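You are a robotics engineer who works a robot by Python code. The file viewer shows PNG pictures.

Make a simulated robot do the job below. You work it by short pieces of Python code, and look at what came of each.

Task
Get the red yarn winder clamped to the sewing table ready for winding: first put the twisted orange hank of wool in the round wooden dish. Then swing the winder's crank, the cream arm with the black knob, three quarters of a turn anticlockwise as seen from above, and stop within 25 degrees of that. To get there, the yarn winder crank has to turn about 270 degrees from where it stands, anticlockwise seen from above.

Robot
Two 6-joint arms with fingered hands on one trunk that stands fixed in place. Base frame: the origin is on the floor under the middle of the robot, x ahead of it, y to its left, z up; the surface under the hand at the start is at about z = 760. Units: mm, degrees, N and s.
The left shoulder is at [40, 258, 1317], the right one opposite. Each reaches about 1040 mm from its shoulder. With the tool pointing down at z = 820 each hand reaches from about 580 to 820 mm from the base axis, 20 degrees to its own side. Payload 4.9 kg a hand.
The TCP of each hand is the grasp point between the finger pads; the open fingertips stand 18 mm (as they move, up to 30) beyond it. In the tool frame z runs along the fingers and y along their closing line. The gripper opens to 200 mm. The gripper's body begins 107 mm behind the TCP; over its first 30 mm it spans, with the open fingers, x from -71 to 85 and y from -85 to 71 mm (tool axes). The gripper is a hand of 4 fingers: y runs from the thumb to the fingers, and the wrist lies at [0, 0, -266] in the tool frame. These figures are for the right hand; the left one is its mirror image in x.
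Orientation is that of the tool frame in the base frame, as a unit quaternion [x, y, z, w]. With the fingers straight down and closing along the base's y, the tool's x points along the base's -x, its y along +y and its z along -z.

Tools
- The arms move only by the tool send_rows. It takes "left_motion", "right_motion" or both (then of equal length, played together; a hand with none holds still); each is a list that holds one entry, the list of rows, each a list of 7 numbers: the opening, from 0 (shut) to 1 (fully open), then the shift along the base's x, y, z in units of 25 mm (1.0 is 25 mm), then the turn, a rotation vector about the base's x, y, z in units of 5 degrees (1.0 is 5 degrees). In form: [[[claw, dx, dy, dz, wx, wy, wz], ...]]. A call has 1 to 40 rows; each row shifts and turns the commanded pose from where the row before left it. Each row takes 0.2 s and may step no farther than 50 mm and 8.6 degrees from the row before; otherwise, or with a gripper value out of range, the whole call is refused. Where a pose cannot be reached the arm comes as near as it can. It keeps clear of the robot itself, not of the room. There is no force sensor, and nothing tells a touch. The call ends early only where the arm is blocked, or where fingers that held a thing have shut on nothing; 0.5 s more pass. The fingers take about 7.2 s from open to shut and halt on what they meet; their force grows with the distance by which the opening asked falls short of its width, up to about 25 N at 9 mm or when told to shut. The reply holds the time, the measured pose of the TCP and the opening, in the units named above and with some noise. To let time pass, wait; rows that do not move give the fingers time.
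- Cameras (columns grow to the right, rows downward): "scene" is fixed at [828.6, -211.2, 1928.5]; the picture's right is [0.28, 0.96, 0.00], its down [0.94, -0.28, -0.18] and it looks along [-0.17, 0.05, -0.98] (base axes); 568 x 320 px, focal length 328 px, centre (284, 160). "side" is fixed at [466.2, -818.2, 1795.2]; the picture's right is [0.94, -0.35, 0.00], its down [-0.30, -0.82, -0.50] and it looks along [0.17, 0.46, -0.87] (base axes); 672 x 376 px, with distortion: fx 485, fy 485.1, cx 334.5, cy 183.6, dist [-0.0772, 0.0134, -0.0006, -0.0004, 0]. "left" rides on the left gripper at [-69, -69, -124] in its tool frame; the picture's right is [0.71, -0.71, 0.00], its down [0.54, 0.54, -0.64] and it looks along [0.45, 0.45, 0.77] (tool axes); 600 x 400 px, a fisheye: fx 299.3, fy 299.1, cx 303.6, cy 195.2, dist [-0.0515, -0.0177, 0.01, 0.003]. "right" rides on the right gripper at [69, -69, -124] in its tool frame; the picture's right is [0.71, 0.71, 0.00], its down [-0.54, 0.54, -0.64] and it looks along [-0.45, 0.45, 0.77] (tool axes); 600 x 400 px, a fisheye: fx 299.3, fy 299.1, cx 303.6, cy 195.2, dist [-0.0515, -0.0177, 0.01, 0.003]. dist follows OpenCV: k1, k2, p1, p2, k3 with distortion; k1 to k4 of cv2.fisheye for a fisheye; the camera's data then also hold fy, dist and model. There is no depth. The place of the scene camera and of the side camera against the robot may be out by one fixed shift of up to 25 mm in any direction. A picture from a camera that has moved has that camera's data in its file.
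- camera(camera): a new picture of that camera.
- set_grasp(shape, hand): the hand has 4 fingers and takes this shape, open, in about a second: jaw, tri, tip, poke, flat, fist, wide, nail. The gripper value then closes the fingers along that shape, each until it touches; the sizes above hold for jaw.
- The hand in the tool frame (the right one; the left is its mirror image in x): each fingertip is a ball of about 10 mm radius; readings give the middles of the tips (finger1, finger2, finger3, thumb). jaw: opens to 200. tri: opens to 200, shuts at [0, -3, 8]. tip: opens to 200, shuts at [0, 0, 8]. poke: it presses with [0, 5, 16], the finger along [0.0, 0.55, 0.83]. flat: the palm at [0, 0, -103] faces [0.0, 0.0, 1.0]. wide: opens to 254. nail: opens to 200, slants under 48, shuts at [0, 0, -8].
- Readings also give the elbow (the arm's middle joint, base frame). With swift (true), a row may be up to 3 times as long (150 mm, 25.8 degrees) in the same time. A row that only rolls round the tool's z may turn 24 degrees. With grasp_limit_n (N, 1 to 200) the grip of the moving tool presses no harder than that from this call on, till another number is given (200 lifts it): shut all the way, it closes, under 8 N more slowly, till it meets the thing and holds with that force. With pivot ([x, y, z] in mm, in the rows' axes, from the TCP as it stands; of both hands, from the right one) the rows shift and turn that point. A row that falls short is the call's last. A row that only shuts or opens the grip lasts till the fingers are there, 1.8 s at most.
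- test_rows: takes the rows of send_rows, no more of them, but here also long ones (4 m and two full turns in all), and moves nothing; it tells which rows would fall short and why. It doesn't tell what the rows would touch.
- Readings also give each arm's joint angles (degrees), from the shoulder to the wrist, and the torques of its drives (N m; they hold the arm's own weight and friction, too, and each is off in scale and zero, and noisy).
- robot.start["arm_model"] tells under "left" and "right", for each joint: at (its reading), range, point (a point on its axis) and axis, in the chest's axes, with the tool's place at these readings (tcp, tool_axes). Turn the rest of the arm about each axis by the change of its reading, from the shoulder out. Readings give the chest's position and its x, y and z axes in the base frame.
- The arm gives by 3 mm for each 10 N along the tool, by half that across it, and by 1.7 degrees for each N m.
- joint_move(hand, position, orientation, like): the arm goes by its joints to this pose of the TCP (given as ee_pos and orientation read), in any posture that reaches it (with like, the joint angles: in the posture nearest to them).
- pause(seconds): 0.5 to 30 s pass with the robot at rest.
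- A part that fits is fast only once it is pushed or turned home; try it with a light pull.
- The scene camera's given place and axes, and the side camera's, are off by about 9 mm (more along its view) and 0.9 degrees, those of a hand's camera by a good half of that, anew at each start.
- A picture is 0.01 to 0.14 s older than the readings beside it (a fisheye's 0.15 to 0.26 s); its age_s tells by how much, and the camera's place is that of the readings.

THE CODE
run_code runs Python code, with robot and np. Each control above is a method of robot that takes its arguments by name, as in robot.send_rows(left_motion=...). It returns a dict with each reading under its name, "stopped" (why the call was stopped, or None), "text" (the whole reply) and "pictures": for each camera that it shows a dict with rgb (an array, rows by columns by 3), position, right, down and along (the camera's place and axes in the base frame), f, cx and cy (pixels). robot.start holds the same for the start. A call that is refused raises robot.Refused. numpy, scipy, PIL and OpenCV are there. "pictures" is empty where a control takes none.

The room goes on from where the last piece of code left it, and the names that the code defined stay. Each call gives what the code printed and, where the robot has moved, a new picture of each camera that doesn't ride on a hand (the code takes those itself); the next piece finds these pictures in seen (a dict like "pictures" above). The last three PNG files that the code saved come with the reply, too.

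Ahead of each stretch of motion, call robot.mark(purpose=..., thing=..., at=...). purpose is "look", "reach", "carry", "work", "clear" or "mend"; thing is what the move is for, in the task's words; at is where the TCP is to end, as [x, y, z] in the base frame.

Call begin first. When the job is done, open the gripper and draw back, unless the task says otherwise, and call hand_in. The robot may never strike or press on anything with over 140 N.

Request:
begin()

```text
The code runs in /workdir/runs/start0.
time_s: 0.0
left_ee_pos: [327.2, 363.4, 893.4]
left_orientation: [0.0, 1.0, 0.0, 0.0]
left_grip_width: 199.4
left_shape: jaw
left_fingertips: [[-109.6, 0.5, 8.3], [0.2, 110.4, 8.1], [109.9, 1.0, 7.8], [0.0, -110.0, 7.7]]
left_joint angles: [-27.7, 87.0, 0.0, 136.8, -138.2, 87.3, -66.1]
left_joint torques: [8.03, 14.87, -0.18, 3.45, -0.18, 0.19, -0.02]
left_elbow: [58.2, 632.0, 1288.3]
right_ee_pos: [477.3, -541.6, 1103.8]
right_orientation: [0.233, 0.972, -0.001, -0.001]
right_grip_width: 200.0
right_shape: jaw
right_fingertips: [[109.0, -0.3, 8.2], [0.3, 109.2, 7.8], [-109.4, 0.4, 8.3], [-0.1, -109.4, 8.0]]
right_joint angles: [-7.6, 111.2, 0.0, 104.5, 136.3, -92.5, -21.7]
right_joint torques: [13.01, 20.93, 0.14, -4.2, -0.03, -0.42, 0.29]
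right_elbow: [91.7, -606.8, 1445.1]
chest position: [-0.6, -0.5, 1317.3]
chest axes: [[1.0, 0.0, 0.0], [0.0, 1.0, 0.0], [0.0, 0.0, 1.0]]
at 0 s; pictures: scene, side
```

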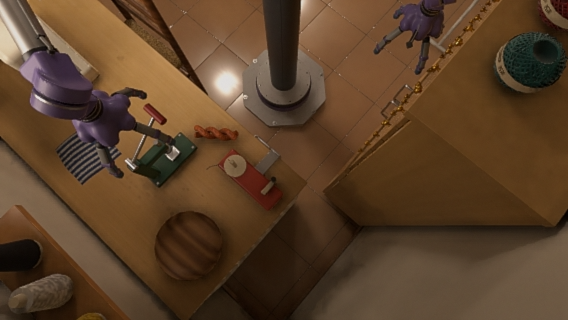

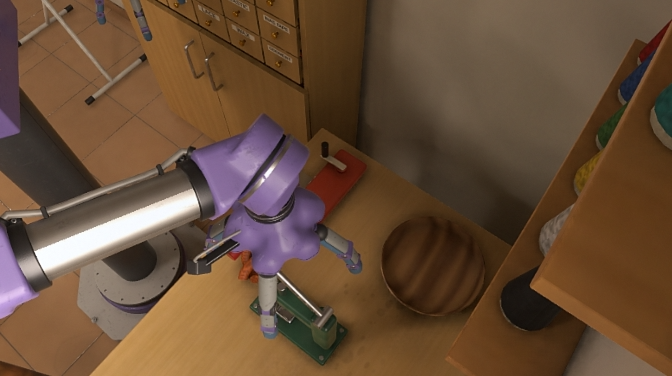

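```python
from PIL import Image
import cv2, json
print(robot.start.keys())
print(robot.start['arm_model'])
P={}
for c in ['scene','side','right','left']:
    r=robot.camera(camera=c)
    P[c]=r['pictures'][c]
    print(c,{k:(v if k!='rgb' else v.shape) for k,v in P[c].items()})
def save(img,name,box=None,s=3):
    im=Image.fromarray(img)
    if box: im=im.crop(box)
    im=im.resize((int(im.width*s),int(im.height*s)),Image.LANCZOS); im.save(name)
save(P['scene']['rgb'],'a.png',(120,80,330,300),5)
save(P['side']['rgb'],'b.png',None,2)
save(P['right']['rgb'],'c.png',None,2)
```

```text
dict_keys(['stopped', 'text', 'time_s', 'left_ee_pos', 'left_orientation', 'left_grip_width', 'left_shape', 'left_fingertips', 'left_joint angles', 'left_joint torques', 'left_elbow', 'right_ee_pos', 'right_orientation', 'right_grip_width', 'right_shape', 'right_fingertips', 'right_joint angles', 'right_joint torques', 'right_elbow', 'chest position', 'chest axes', 'pictures', 'arm_model'])
{'left': {'at': [-27.71, 87.05, 0.0, 136.83, -138.23, 87.34, -66.06], 'range': [[-66.0, 170.0], [-23.0, 147.0], [0.0, 0.0], [2.0, 144.0], [-164.0, 164.0], [-164.0, 164.0], [-172.0, 172.0]], 'point': [[40.0, 181.6, 0.0], [40.0, 258.1, 0.0], [37.3, 369.9, -5.1], [60.1, 630.8, -32.2], [160.0, 560.4, -80.6], [328.6, 363.4, -157.7], [328.6, 363.3, -212.7]], 'axis': [[0.0, -1.0, 0.0], [0.8853, 0.0, -0.465], [0.0, 0.0, 0.0], [-0.4644, -0.0515, -0.8841], [-0.6231, 0.7284, 0.2849], [0.3513, 0.7917, 0.4999], [0.0003, 0.0003, 1.0]], 'slides': [False, False, False, False, False, False, False], 'tcp': [328.5, 363.3, -423.4], 'tool_axes': [[-1.0, -0.0003, 0.0003], [-0.0003, 1.0, -0.0003], [-0.0003, -0.0003, -1.0]]}, 'right': {'at': [-7.59, 111.18, 0.0, 104.49, 136.32, -92.5, -21.71], 'range': [[-66.0, 170.0], [-23.0, 147.0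], [0.0, 0.0], [2.0, 144.0], [-164.0, 164.0], [-164.0, 164.0], [-172.0, 172.0]], 'point': [[40.0, -181.7, 0.0], [40.0, -258.1, 0.0], [45.3, -362.5, 40.1], [90.3, -606.1, 129.3], [220.6, -606.0, 111.9], [477.0, -542.9, 53.1], [477.0, -542.9, -1.9]], 'axis': [[0.0, -1.0, 0.0], [-0.9912, 0.0, 0.132], [0.0, 0.0, 0.0], [0.1231, 0.3612, 0.9243], [0.9478, 0.2333, -0.2174], [0.5729, -0.6494, -0.5001], [0.0001, 0.0, -1.0]], 'slides': [False, False, False, False, False, False, False], 'tcp': [477.0, -542.9, -212.7], 'tool_axes': [[-0.892, 0.452, -0.0001], [0.452, 0.892, 0.0], [0.0001, 0.0, -1.0]]}}
scene {'position': array([ 828.6, -211.2, 1928.5]), 'right': array([0.2819, 0.9595, 0.    ]), 'down': array([ 0.9445, -0.2775, -0.176 ]), 'along': array([-0.1689,  0.0496, -0.9844]), 'f': 327.5, 'cx': 284.0, 'cy': 160.0, 'age_s': 0.04, 'rgb': (320, 568, 3)}
side {'position': array([ 466.2, -818.2, 1795.2]), 'right': array([ 0.9385, -0.3454,  0.    ]), 'down': array([-0.3001, -0.8153, -0.4953]), 'along': array([ 0.1711,  0.4648, -0.8687]), 'f': 485.0, 'cx': 334.5, 'cy': 183.6, 'fy': 485.1, 'dist': array([-0.0772,  0.0134, -0.0006, -0.0004,  0.    ]), 'model': 'radial', 'age_s': 0.026, 'rgb': (376, 672, 3)}
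right {'position': array([ 383.2, -573.7, 1227. ]), 'right': array([-0.3103,  0.9507,  0.0012]), 'down': array([0.7285, 0.237 , 0.6427]), 'along': array([ 0.6106,  0.2003, -0.7661]), 'f': 299.3, 'cx': 303.6, 'cy': 195.2, 'fy': 299.1, 'dist': array([-0.0515, -0.0177,  0.01  ,  0.003 ]), 'model': 'fisheye', 'age_s': 0.244, 'rgb': (400, 600, 3)}
left {'position': array([ 396.8,  294.7, 1018.1]), 'right': array([-7.065e-01, -7.077e-01,  7.000e-04]), 'down': array([-0.5423,  0.5419,  0.642 ]), 'along': array([-0.4547,  0.4532, -0.7667]), 'f': 299.3, 'cx': 303.6, 'cy': 195.2, 'fy': 299.1, 'dist': array([-0.0515, -0.0177,  0.01  ,  0.003 ]), 'model': 'fisheye', 'age_s': 0.234, 'rgb': (400, 600, 3)}
at 0 s; pictures: a.png, b.png, c.png
```

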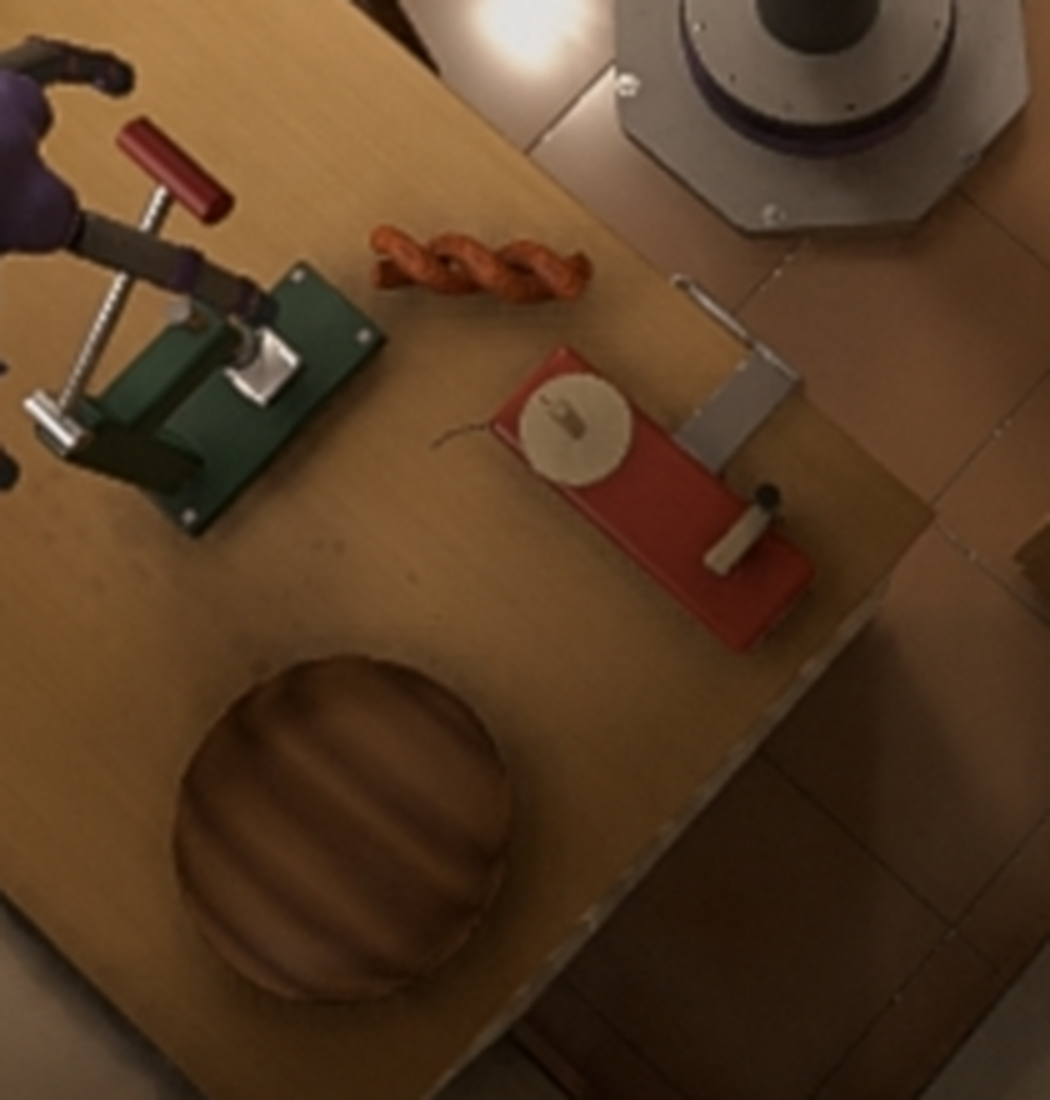

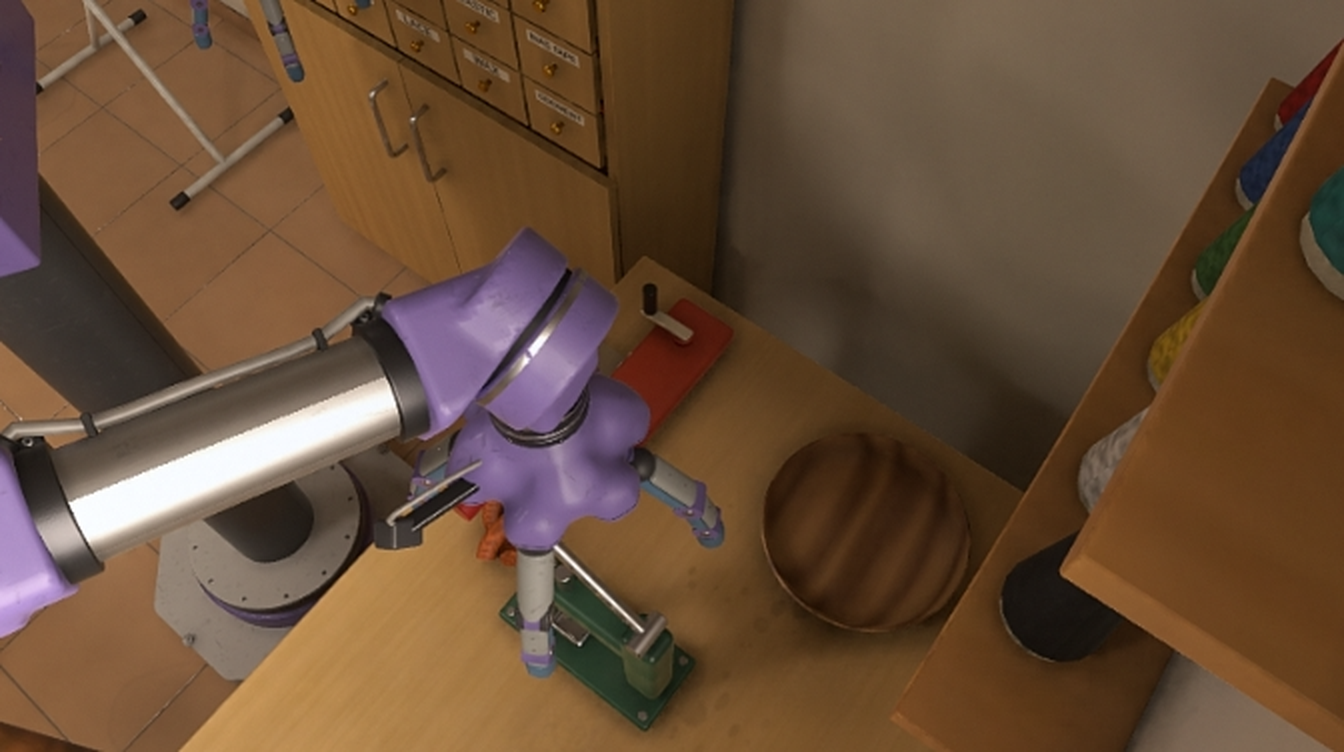

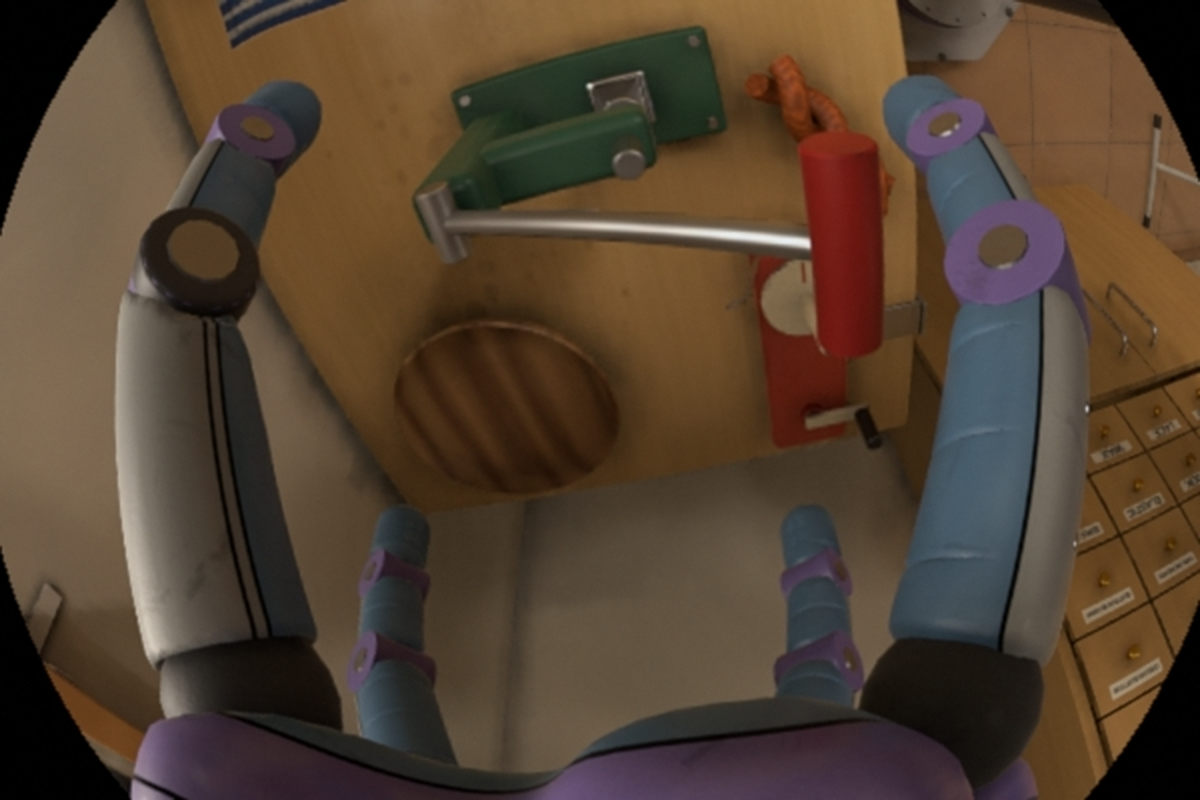

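```python
from scipy.spatial.transform import Rotation as R
def ray(p,u,v):
    fx=p['f']; fy=p.get('fy',fx)
    K=np.array([[fx,0,p['cx']],[0,fy,p['cy']],[0,0,1.]])
    pt=np.array([[[u,v]]],float)
    m=p.get('model')
    if m=='fisheye': x,y=cv2.fisheye.undistortPoints(pt,K,np.array(p['dist'],float))[0,0]
    elif m=='radial': x,y=cv2.undistortPoints(pt,K,np.array(p['dist'],float))[0,0]
    else: x,y=(u-p['cx'])/fx,(v-p['cy'])/fy
    d=x*np.array(p['right'])+y*np.array(p['down'])+np.array(p['along'])
    return np.array(p['position'],float),d/np.linalg.norm(d)
def onz(p,u,v,z):
    o,d=ray(p,u,v); return o+d*(z-o[2])/d[2]
def proj(p,X):
    X=np.atleast_2d(np.array(X,float))-p['position']
    c=np.stack([X@p['right'],X@p['down'],X@p['along']],1)
    fx=p['f']; fy=p.get('fy',fx)
    K=np.array([[fx,0,p['cx']],[0,fy,p['cy']],[0,0,1.]])
    m=p.get('model')
    if m=='fisheye':
        r=np.hypot(c[:,0],c[:,1]); th=np.arctan2(r,c[:,2]); k=p['dist']
        td=th*(1+k[0]*th**2+k[1]*th**4+k[2]*th**6+k[3]*th**8)
        return np.stack([fx*td*c[:,0]/r+p['cx'],fy*td*c[:,1]/r+p['cy']],1)
    d=np.array(p['dist'],float) if m=='radial' else np.zeros(5)
    return cv2.projectPoints(c,np.zeros(3),np.zeros(3),K,d)[0][:,0]
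def tri(*obs):
    A=np.zeros((3,3));b=np.zeros(3);rs=[]
    for p,u,v in obs:
        o,d=ray(p,u,v);M=np.eye(3)-np.outer(d,d);A+=M;b+=M@o;rs.append((o,M))
    X=np.linalg.solve(A,b)
    return X.round(1),[round(float(np.linalg.norm(M@(X-o))),1) for o,M in rs]
np.set_printoptions(suppress=True,precision=2,linewidth=160)
S,D,Rr=P['scene'],P['side'],P['right']
sc=lambda x,y:(S,120+x/5-.5,80+y/5-.5)
sd=lambda x,y:(D,x/2-.5,y/2-.5)
rr=lambda x,y:(Rr,x/2-.5,y/2-.5)
print('knob top',tri(sc(767,495),sd(650,288),rr(873,441)))
print('table corner',tri(sc(935,515),sd(644,256),rr(907,425)))
print('crank hub',tri(sc(720,562),sd(685,335),rr(813,421)))
print('press screw1',tri(sc(190,517),sd(642,716),rr(464,101)))
print('press screw2',tri(sc(298,276),sd(510,613),rr(694,41)))
print('press screw3',tri(sc(365,336),rr(712,124)))
print('press hinge',tri(sc(57,422),sd(650,634),rr(443,222)))
print('press handle a',tri(sc(130,130),rr(840,145)))
print('press handle b',tri(sc(220,208),rr(850,345)))
print('dish',tri(sc(343,828),sd(866,532),rr(506,407)))
print('hank end',tri(sc(380,237),rr(785,62)), tri(sc(380,280),rr(755,85)))
for n,(x,y) in dict(h1=(378,258),h2=(590,275),spool=(577,430)).items():
    print(n,onz(*sc(x,y),775))
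save(P['scene']['rgb'],'a.png',(185,110,305,220),9)
save(P['side']['rgb'],'b.png',(280,120,400,230),9)
save(P['right']['rgb'],'c.png',(350,10,470,240),5)
```

```text
knob top (array([ 678.6, -201. ,  836.6]), [15.2, 10.5, 4.9])
table corner (array([710.8, -86.1, 743.6]), [19.9, 11.4, 8.9])
crank hub (array([ 707.9, -245.8,  787.5]), [15.3, 10.8, 5.0])
press screw1 (array([ 530.9, -646.2,  664.3]), [28.5, 34.4, 22.6])
press screw2 (array([ 410. , -493.7,  743.4]), [14.1, 11.6, 4.1])
press screw3 (array([ 475.1, -458.8,  737.6]), [6.9, 6.9])
press hinge (array([ 530.3, -614.3,  936.9]), [7.3, 8.8, 5.2])
press handle a (array([ 410.8, -493.1, 1047.3]), [7.9, 7.9])
press handle b (array([ 474.9, -453. , 1054.1]), [5.8, 5.8])
dish (array([ 812.1, -547.3,  760.1]), [12.4, 10.9, 2.3])
hank end (array([ 401.9, -427.2,  745.4]), [11.5, 11.5]) (array([ 431.3, -438. ,  731. ]), [10.0, 10.0])
h1 [ 437.18 -433.08  775.  ]
h2 [ 492.94 -288.47  775.  ]
spool [ 600.43 -326.76  775.  ]
at 0 s; pictures: a.png, b.png, c.png
```

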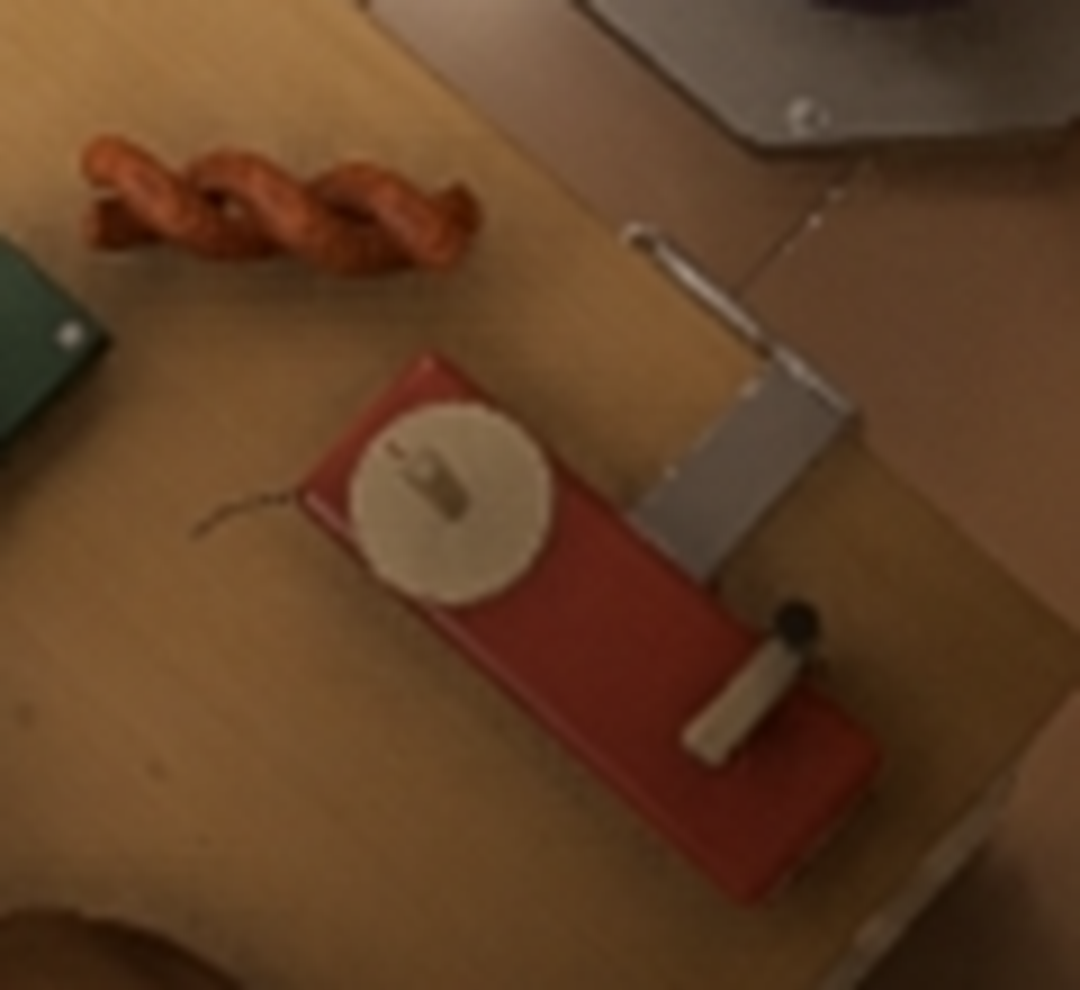

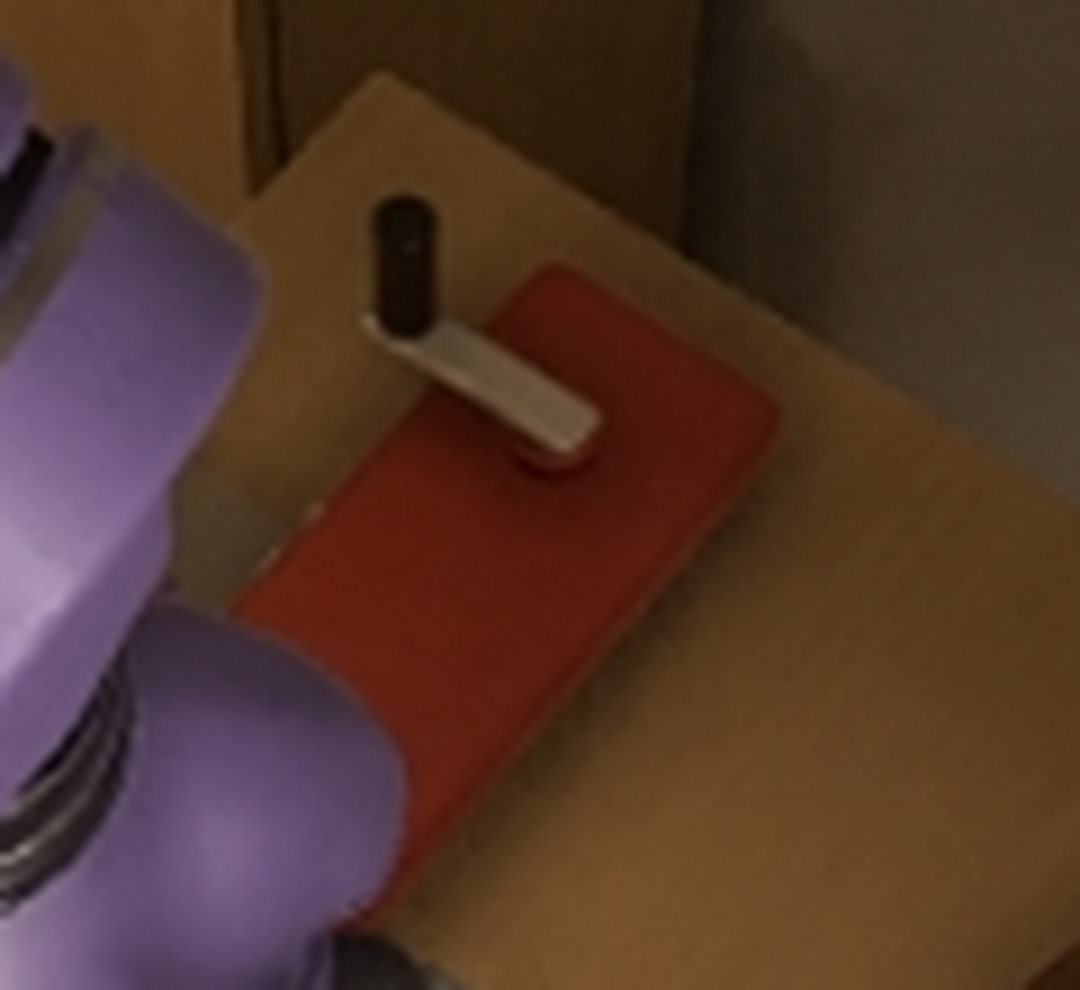

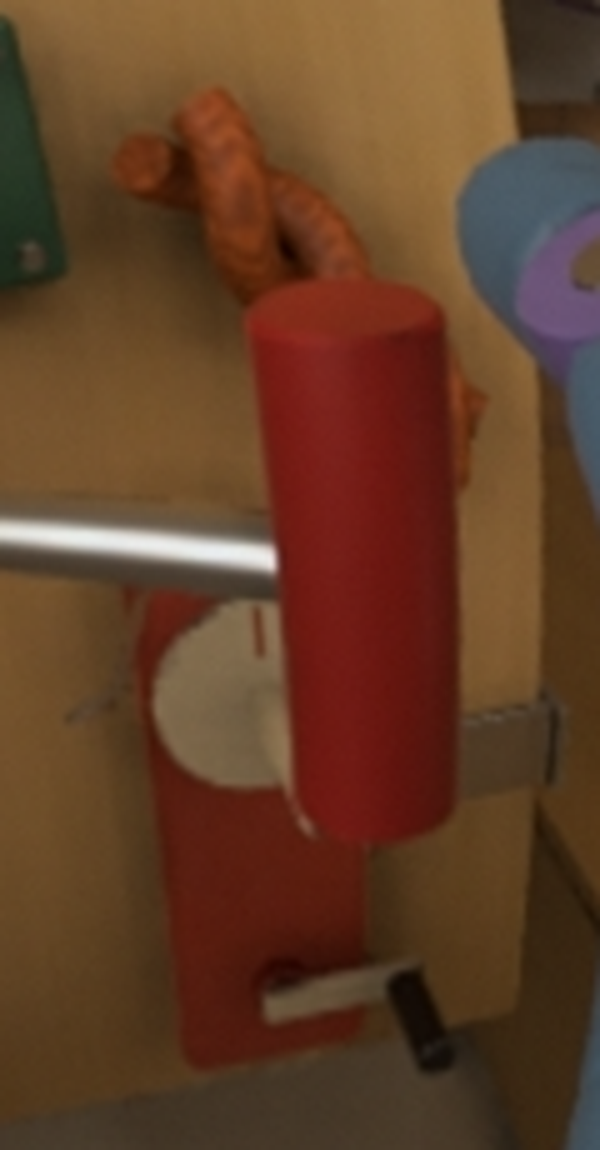

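```python
def avg(c,n=8):
    rs=[robot.camera(camera=c) for i in range(n)]
    ps=[r['pictures'][c] for r in rs]
    p=dict(ps[0]); p['rgb']=np.mean([q['rgb'].astype(float) for q in ps],0).round().astype(np.uint8)
    for k in ['position','right','down','along']: p[k]=np.mean([q[k] for q in ps],0)
    return p,rs
S0,rs=avg('scene'); D0,_=avg('side'); R0,_=avg('right'); L0,_=avg('left')
print(rs[0].keys())
def tips(r,h):
    return np.array(r[h+'_ee_pos'])+R.from_quat(r[h+'_orientation']).apply(np.array(r[h+'_fingertips']))
st=robot.start
try:
    TR=np.mean([tips(r,'right') for r in rs],0);TL=np.mean([tips(r,'left') for r in rs],0)
except Exception as e:
    print(e);TR=tips(st,'right');TL=tips(st,'left')
print(TR,TL)
from PIL import ImageDraw
def show(p,name,box=None,s=4,pts=None,gain=1.0,grid=0):
    img=p['rgb']
    if gain!=1: img=(255*(img/255.)**(1/gain)).astype(np.uint8)
    if box is None: box=(0,0,img.shape[1],img.shape[0])
    im=Image.fromarray(img).crop(box); im=im.resize((int(im.width*s),int(im.height*s)),Image.BICUBIC)
    d=ImageDraw.Draw(im)
    if pts is not None:
        for i,(u,v) in enumerate(proj(p,pts)):
            x,y=(u+.5-box[0])*s,(v+.5-box[1])*s
            d.ellipse([x-2,y-2,x+2,y+2],fill=(0,255,0)); 
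            if len(pts)<20: d.text((x+4,y),str(i),fill=(255,255,0))
    im.save(name)
show(S0,'a.png',(60,60,200,200),7,TR,1.5)
show(S0,'b.png',(350,0,470,100),8,TL,1.5)
show(D0,'c.png',(60,0,400,376),3,np.vstack([TR,TL]),1.3)
```

```text
dict_keys(['stopped', 'text', 'taken', 'pictures'])
'right_ee_pos'
[[ 379.99 -492.46 1095.76]
 [ 526.52 -444.14 1095.74]
 [ 574.97 -590.85 1095.34]
 [ 427.77 -639.17 1096.06]] [[436.8 363.9 885.1]
 [327.  473.8 885.3]
 [217.3 364.4 885.6]
 [327.2 253.4 885.7]]
at 0 s; pictures: a.png, b.png, c.png
```

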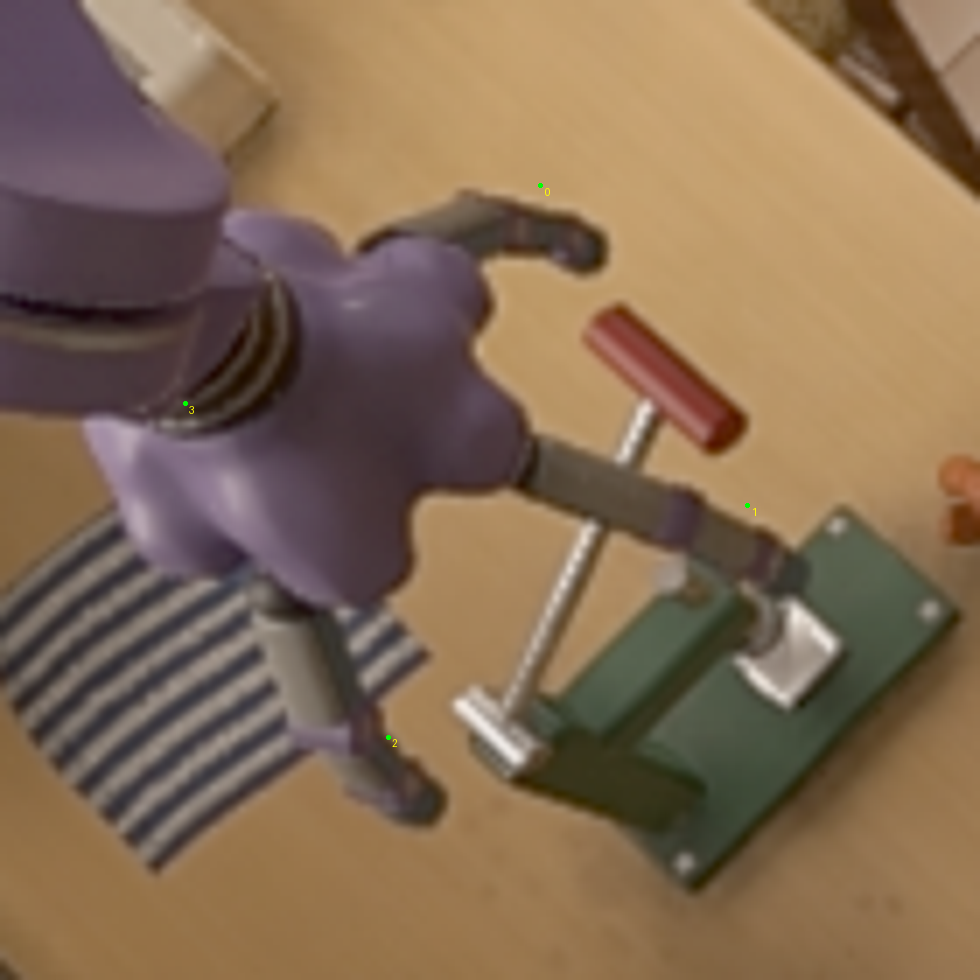

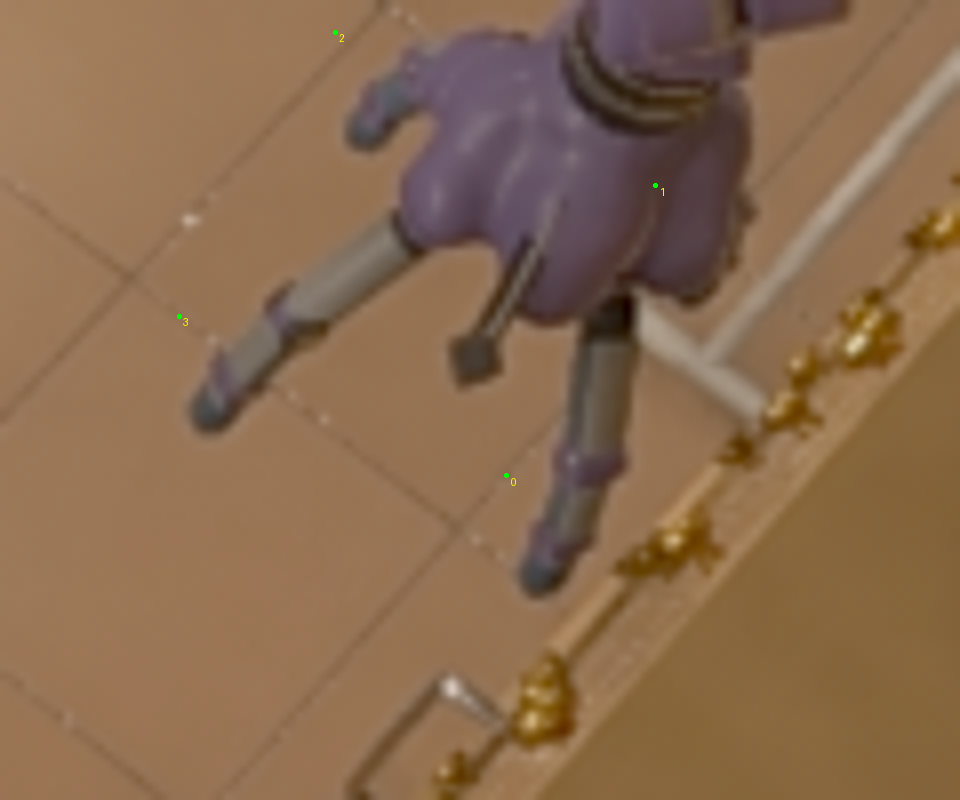

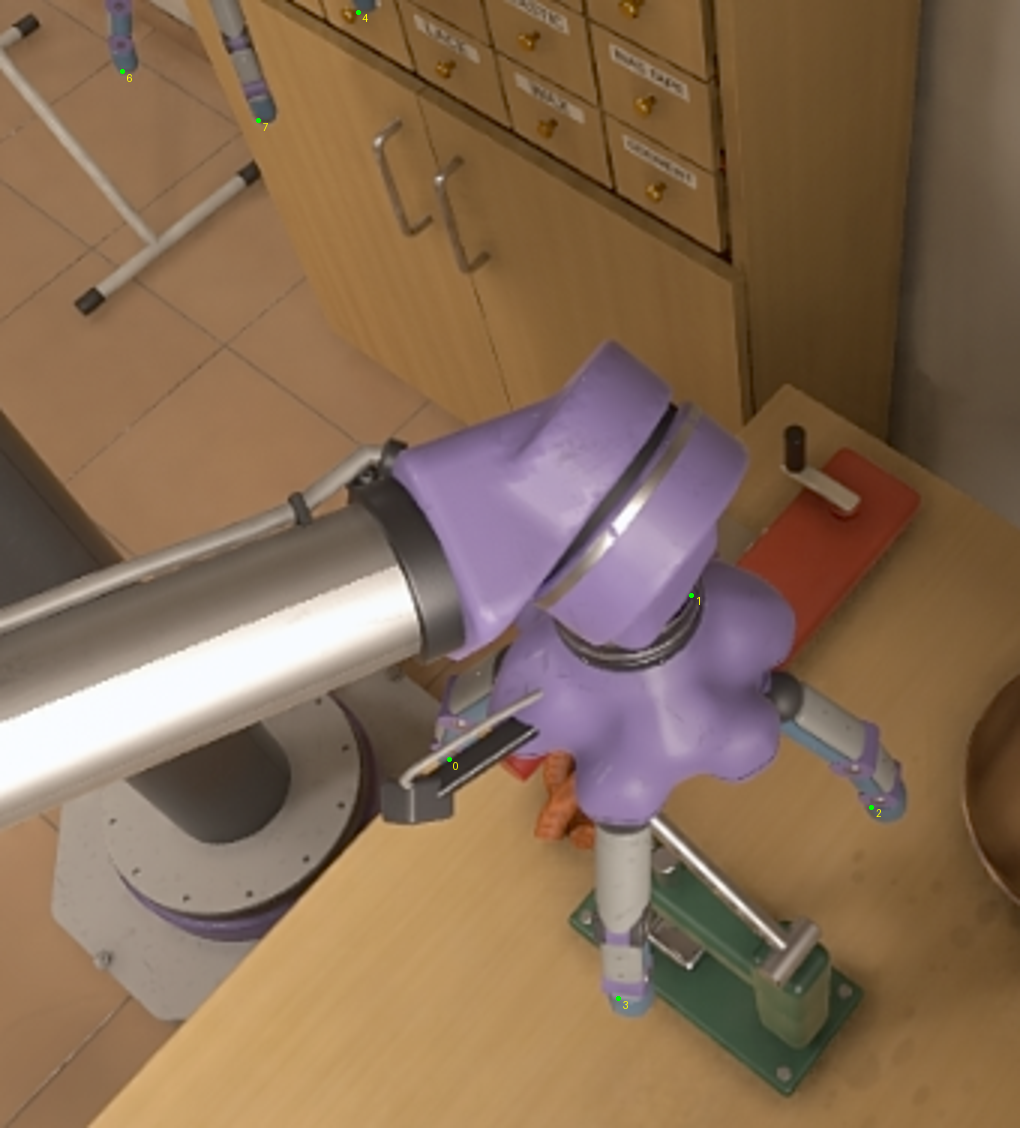

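```python
from scipy.optimize import least_squares
def px(x,y,box,s): return (box[0]+x/s-.5,box[1]+y/s-.5)
A7=lambda x,y:px(x,y,(60,60),7); B8=lambda x,y:px(x,y,(350,0),8); C3=lambda x,y:px(x,y,(60,0),3)
S9=lambda x,y:px(x,y,(185,110),9); D9=lambda x,y:px(x,y,(280,120),9); R5=lambda x,y:px(x,y,(350,10),5); X2=lambda x,y:px(x,y,(0,0),2)
pics={'S0':('scene',S0),'D0':('side',D0),'R0':('right',R0)}
known=[('S0',TR[0],A7(583,249)),('S0',TR[1],A7(787,572)),('S0',TR[2],A7(420,800)),
('S0',TL[2],B8(367,130)),('S0',TL[3],B8(212,412)),('S0',TL[0],B8(541,575)),
('D0',TL[2],C3(124,60)),('D0',TL[3],C3(262,108)),('D0',TR[2],C3(884,800)),('D0',TR[3],C3(629,995)),
('R0',TR[3],X2(285,117)),('R0',TR[0],X2(919,111)),('R0',TR[1],X2(808,531)),('R0',TR[2],X2(403,531))]
shared={'s_a':[('S0',A7(836,526)),('D0',C3(587,918)),('R0',X2(694,41))],
's_b':[('S0',A7(929,609)),('R0',X2(712,124))],
's_c':[('S0',A7(684,862)),('D0',C3(845,991))],
's_d':[('D0',C3(783,1073)),('R0',X2(464,101))],
'corner':[('S0',px(935,515,(120,80),5)),('D0',D9(383,68)),('R0',R5(519,1012))],
'knobtop':[('S0',S9(796,622)),('D0',D9(405,221)),('R0',R5(436,1056))],
'hinge':[('S0',A7(497,728)),('D0',C3(792,950)),('R0',X2(443,222))],
'armend':[('S0',S9(700,752)),('D0',D9(584,430)),('R0',R5(265,1010))],
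}
def corr(p,x):
    # x: shift in camera axes (mm), rotation in camera axes (deg)
    M=np.stack([p['right'],p['down'],p['along']],1)
    q=dict(p); q['position']=p['position']+M@x[:3]
    M2=M@R.from_rotvec(np.radians(x[3:6])).as_matrix()
    q['right'],q['down'],q['along']=M2.T
    return q
CAL={}
def cal(c,p,X=None):
    X=CAL['x'] if X is None else X
    i={'scene':0,'side':6,'right':12}[c]
    q=corr(p,X[i:i+6])
    if c!='right': q['position']=q['position']+X[18:21]
    return q
def BA(verbose=True):
    names=list(shared)
    x0=np.concatenate([np.zeros(21)]+[tri(*[(pics[k][1],*uv) for k,uv in shared[n]])[0] for n in names])
    sig=np.array([5,5,8,.6,.6,.6]*2+[3,3,4,.35,.35,.35]+[13]*3)
    def res(x):
        cp={k:cal(c,p,x) for k,(c,p) in pics.items()}
        r=[x[:21]/sig]
        for k,X,uv in known: r.append((proj(cp[k],X)[0]-uv)/(1.5 if k[0]=='R' else .6))
        for i,n in enumerate(names):
            for k,uv in shared[n]: r.append((proj(cp[k],x[21+3*i:24+3*i])[0]-uv)/(.8 if k[0]=='R' else .5))
        return np.concatenate(r)
    s=least_squares(res,x0,loss='soft_l1')
    CAL['x']=s.x[:21]
    W={n:s.x[21+3*i:24+3*i] for i,n in enumerate(names)}
    if verbose:
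        print(s.x[:21]); print(res(s.x)[21:].round(1))
        for n in W: print(n,W[n])
    return W
W=BA()
Sc,Dc,Rc=cal('scene',S0),cal('side',D0),cal('right',R0)
print('handle a',tri((Sc,*A7(603,322)),(Rc,*X2(840,146))))
print('handle b',tri((Sc,*A7(728,435)),(Rc,*X2(850,340))))
print('dish',tri((Sc,*px(343,828,(120,80),5)),(Dc,*X2(866,532)),(Rc,*X2(506,407))))
print('hank',tri((Sc,*S9(92,165)),(Rc,*R5(205,105))),tri((Sc,*S9(92,225)),(Rc,*R5(143,163))))
print('disc',tri((Sc,*S9(451,503)),(Rc,*R5(250,693))))
for n,(x,y) in dict(h1=(85,195),h2=(478,228),hc=(280,212),w1=(230,150),w2=(230,258)).items(): print(n,onz(Sc,*S9(x,y),778))
```

```text
[-4.66 -2.24 -2.2   1.18 -0.16 -0.74  0.68 -2.14  9.89 -0.23  0.09 -0.07  2.48  0.78  0.42  0.55  0.04  0.1  -9.2  -1.67  0.27]
[ 0.   0.4 -1.  -0.1 -0.  -0.4  0.6  0.5  0.3 -0.3 -0.5 -0.5  0.1 -0.2 -0.3  0.5  0.2  0.1  0.2 -0.9 -0.6 -0.1  0.5  0.8 -0.  -1.1 -0.  -0.9  0.   0.   0.
 -0.1 -0.  -0.1 -0.3  0.6  0.4 -0.2  0.  -0.1  0.1  0.   0.1 -0.1 -0.  -0.1  0.2 -0.5 -0.1 -0.2 -1.6  0.1  0.1 -0.1  0.1  0.2  0.1  0.1  0.6  0.1 -0.6  0.7
 -0.1  0.7 -0.3  0.2  0.3 -0.1  0.7 -0.3]
s_a [ 400.1  -498.68  778.92]
s_b [ 458.04 -462.16  780.45]
s_c [ 552.17 -608.66  780.96]
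s_d [ 494.07 -646.37  787.18]
corner [690.61 -97.62 757.66]
knobtop [ 658.79 -211.25  851.47]
hinge [ 514.88 -613.3   959.83]
armend [ 690.85 -260.32  805.89]
handle a (array([ 400.2, -497.9, 1073.8]), [0.2, 0.2])
handle b (array([ 458.4, -460.4, 1071.5]), [0.3, 0.3])
dish (array([ 789.8, -548. ,  775.6]), [3.1, 1.6, 2.3])
hank (array([ 390.9, -434.8,  786.4]), [2.5, 2.5]) (array([ 415.3, -442.4,  781. ]), [0.5, 0.5])
disc (array([ 569.4, -330.8,  791.2]), [2.0, 2.0])
h1 [ 401.56 -443.31  778.  ]
h2 [ 458.05 -292.9   778.  ]
hc [ 429.88 -368.65  778.  ]
w1 [ 398.86 -382.26  778.  ]
w2 [ 443.22 -392.57  778.  ]
at 0 s; pictures: none, as the robot has not moved
```

```python
print('shelf corner',tri((Sc,18,205.5),(Dc,*X2(892,715))))
print('cab floor',onz(Sc,323,192,0),onz(Sc,360,226,0))
for z in (1100,1200,1300,1400,1500): print(z,onz(Sc,408,115,z),onz(Sc,555,225,z))
AM=robot.start['arm_model']['right']; CH=np.array([0,0,1317.])
def fk(q):
    T=np.eye(4); pts=[];axs=[]
    for i in range(7):
        a=np.array(AM['axis'][i]);p=np.array(AM['point'][i])
        pts.append(T[:3,:3]@p+T[:3,3]+CH);axs.append(T[:3,:3]@a)
        if np.linalg.norm(a)>0:
            Ri=R.from_rotvec(a/np.linalg.norm(a)*np.radians(q[i]-AM['at'][i])).as_matrix()
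            Ti=np.eye(4);Ti[:3,:3]=Ri;Ti[:3,3]=p-Ri@p;T=T@Ti
    return T[:3,:3]@np.array(AM['tcp'])+T[:3,3]+CH, R.from_matrix(T[:3,:3]@np.array(AM['tool_axes']).T),np.array(pts),np.array(axs)
def ik(p,rot,q0):
    idx=[0,1,3,4,5,6]
    def f(x):
        q=np.zeros(7);q[idx]=x;a,b,_,_=fk(q)
        return np.concatenate([a-p,200*(b*rot.inv()).as_rotvec()])
    lo,hi=np.array(AM['range'])[idx].T
    s=least_squares(f,np.clip(np.array(q0,float)[idx],lo+.01,hi-.01),bounds=(lo,hi))
    q=np.zeros(7);q[idx]=s.x;return q,np.linalg.norm(s.fun)
def ori(yang,tilt=0,tdir=0):
    # tool y at azimuth yang; fingers lean by tilt toward azimuth tdir
    a=np.radians(yang);y=np.array([np.cos(a),np.sin(a),0]);z=np.array([0,0,-1.]);x=np.cross(y,z)
    t=np.radians(tdir);ax=np.cross(z,[np.cos(t),np.sin(t),0])
    return R.from_rotvec(ax*np.radians(tilt))*R.from_matrix(np.stack([x,y,z],1))
def seg(a,b,n=25): return np.linspace(np.array(a,float),np.array(b,float),n)
from scipy.spatial.distance import cdist
LEV=np.vstack([seg([398,-499,1074],[461,-458,1072]),seg([430,-479,1073],[515,-613,960])])
q0=st['right_joint angles']
for p,o in [((430,-368,783),ori(24.4)),((430,-368,783),ori(24.4,7,-60)),((430,-368,783),ori(24.4,12,-60)),((410,-330,900),ori(24.4,7,-60)),((420,-310,1120),ori(35,4,-60)),((790,-548,800),ori(24.4,20,-20)),((790,-548,800),ori(24.4,25,-20)),((790,-548,800),ori(24.4,30,-20)),((736,-253,838),ori(24.4)),((636,-253,838),ori(24.4))]:
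    q,e=ik(np.array(p),o,q0);a,b,pts,axs=fk(q)
    print(p,q.round(0),round(e,1),'wrist',pts[5].round(0),'elb',pts[3].round(0),'fore',cdist(seg(pts[4],pts[5]),LEV).min().round(),'hand',cdist(seg(a,pts[5]),LEV).min().round())
_,_,pts,axs=fk(q0)
show(Dc,'a.png',(360,190,520,330),6,None,1.6)
show(Sc,'b.png',(0,0,284,320),3.5,pts[3:],1.6)
show(Rc,'c.png',(180,140,330,260),6,None,1.6)
```

```text
shelf corner (array([ 616.5, -767.6, 1206.5]), [1.0, 1.0])
cab floor [691.02  56.2    0.  ] [936.71 204.82   0.  ]
1100 [ 627.18  178.38 1100.  ] [ 996.51  432.84 1100.  ]
1200 [ 649.93  130.84 1200.  ] [ 974.84  354.7  1200.  ]
1300 [ 672.69   83.31 1300.  ] [ 953.16  276.55 1300.  ]
1400 [ 695.44   35.77 1400.  ] [ 931.49  198.4  1400.  ]
1500 [ 718.2   -11.77 1500.  ] [ 909.82  120.25 1500.  ]
(430, -368, 783) [  -6.   26.    0.  112.   74. -132.   33.] 0.0 wrist [ 430. -368. 1049.] elb [  40. -419.  979.] fore 98.0 hand 98.0
(430, -368, 783) [  -8.   21.    0.  115.   62. -130.   30.] 0.0 wrist [ 414. -340. 1047.] elb [  26. -389.  966.] fore 130.0 hand 130.0
(430, -368, 783) [  -9.   16.    0.  117.   51. -128.   26.] 0.0 wrist [ 402. -320. 1043.] elb [  15. -363.  958.] fore 153.0 hand 153.0
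(410, -330, 900) [-42. 147.   0. 131.  87. -28.  57.] 20.1 wrist [ 379. -332. 1167.] elb [ 273. -461. 1529.] fore 178.0 hand 143.0
(420, -310, 1120) [ -6. 147.   0. 133. 147. -53.  10.] 21.7 wrist [ 394. -326. 1384.] elb [ 106. -461. 1625.] fore 345.0 hand 152.0
(790, -548, 800) [ 52.  21.   0.  30.  33. -75. -21.] 0.0 wrist [ 705. -517. 1050.] elb [ 334. -390. 1126.] fore 20.0 hand 228.0
(790, -548, 800) [ 44.  21.   0.  41.  34. -74. -19.] 0.0 wrist [ 684. -510. 1041.] elb [ 306. -393. 1090.] fore 24.0 hand 210.0
(790, -548, 800) [ 39.  22.   0.  49.  33. -70. -18.] 0.0 wrist [ 665. -503. 1030.] elb [ 282. -396. 1067.] fore 40.0 hand 192.0
(736, -253, 838) [-60. 147.   0.  95.  51.  24.  65.] 192.8 wrist [ 527. -460. 1101.] elb [ 327. -461. 1447.] fore 72.0 hand 72.0
(636, -253, 838) [-57. 147.   0. 104.  45.  16.  75.] 143.9 wrist [ 490. -425. 1103.] elb [ 319. -461. 1462.] fore 54.0 hand 53.0
at 0 s; pictures: a.png, b.png, c.png
```

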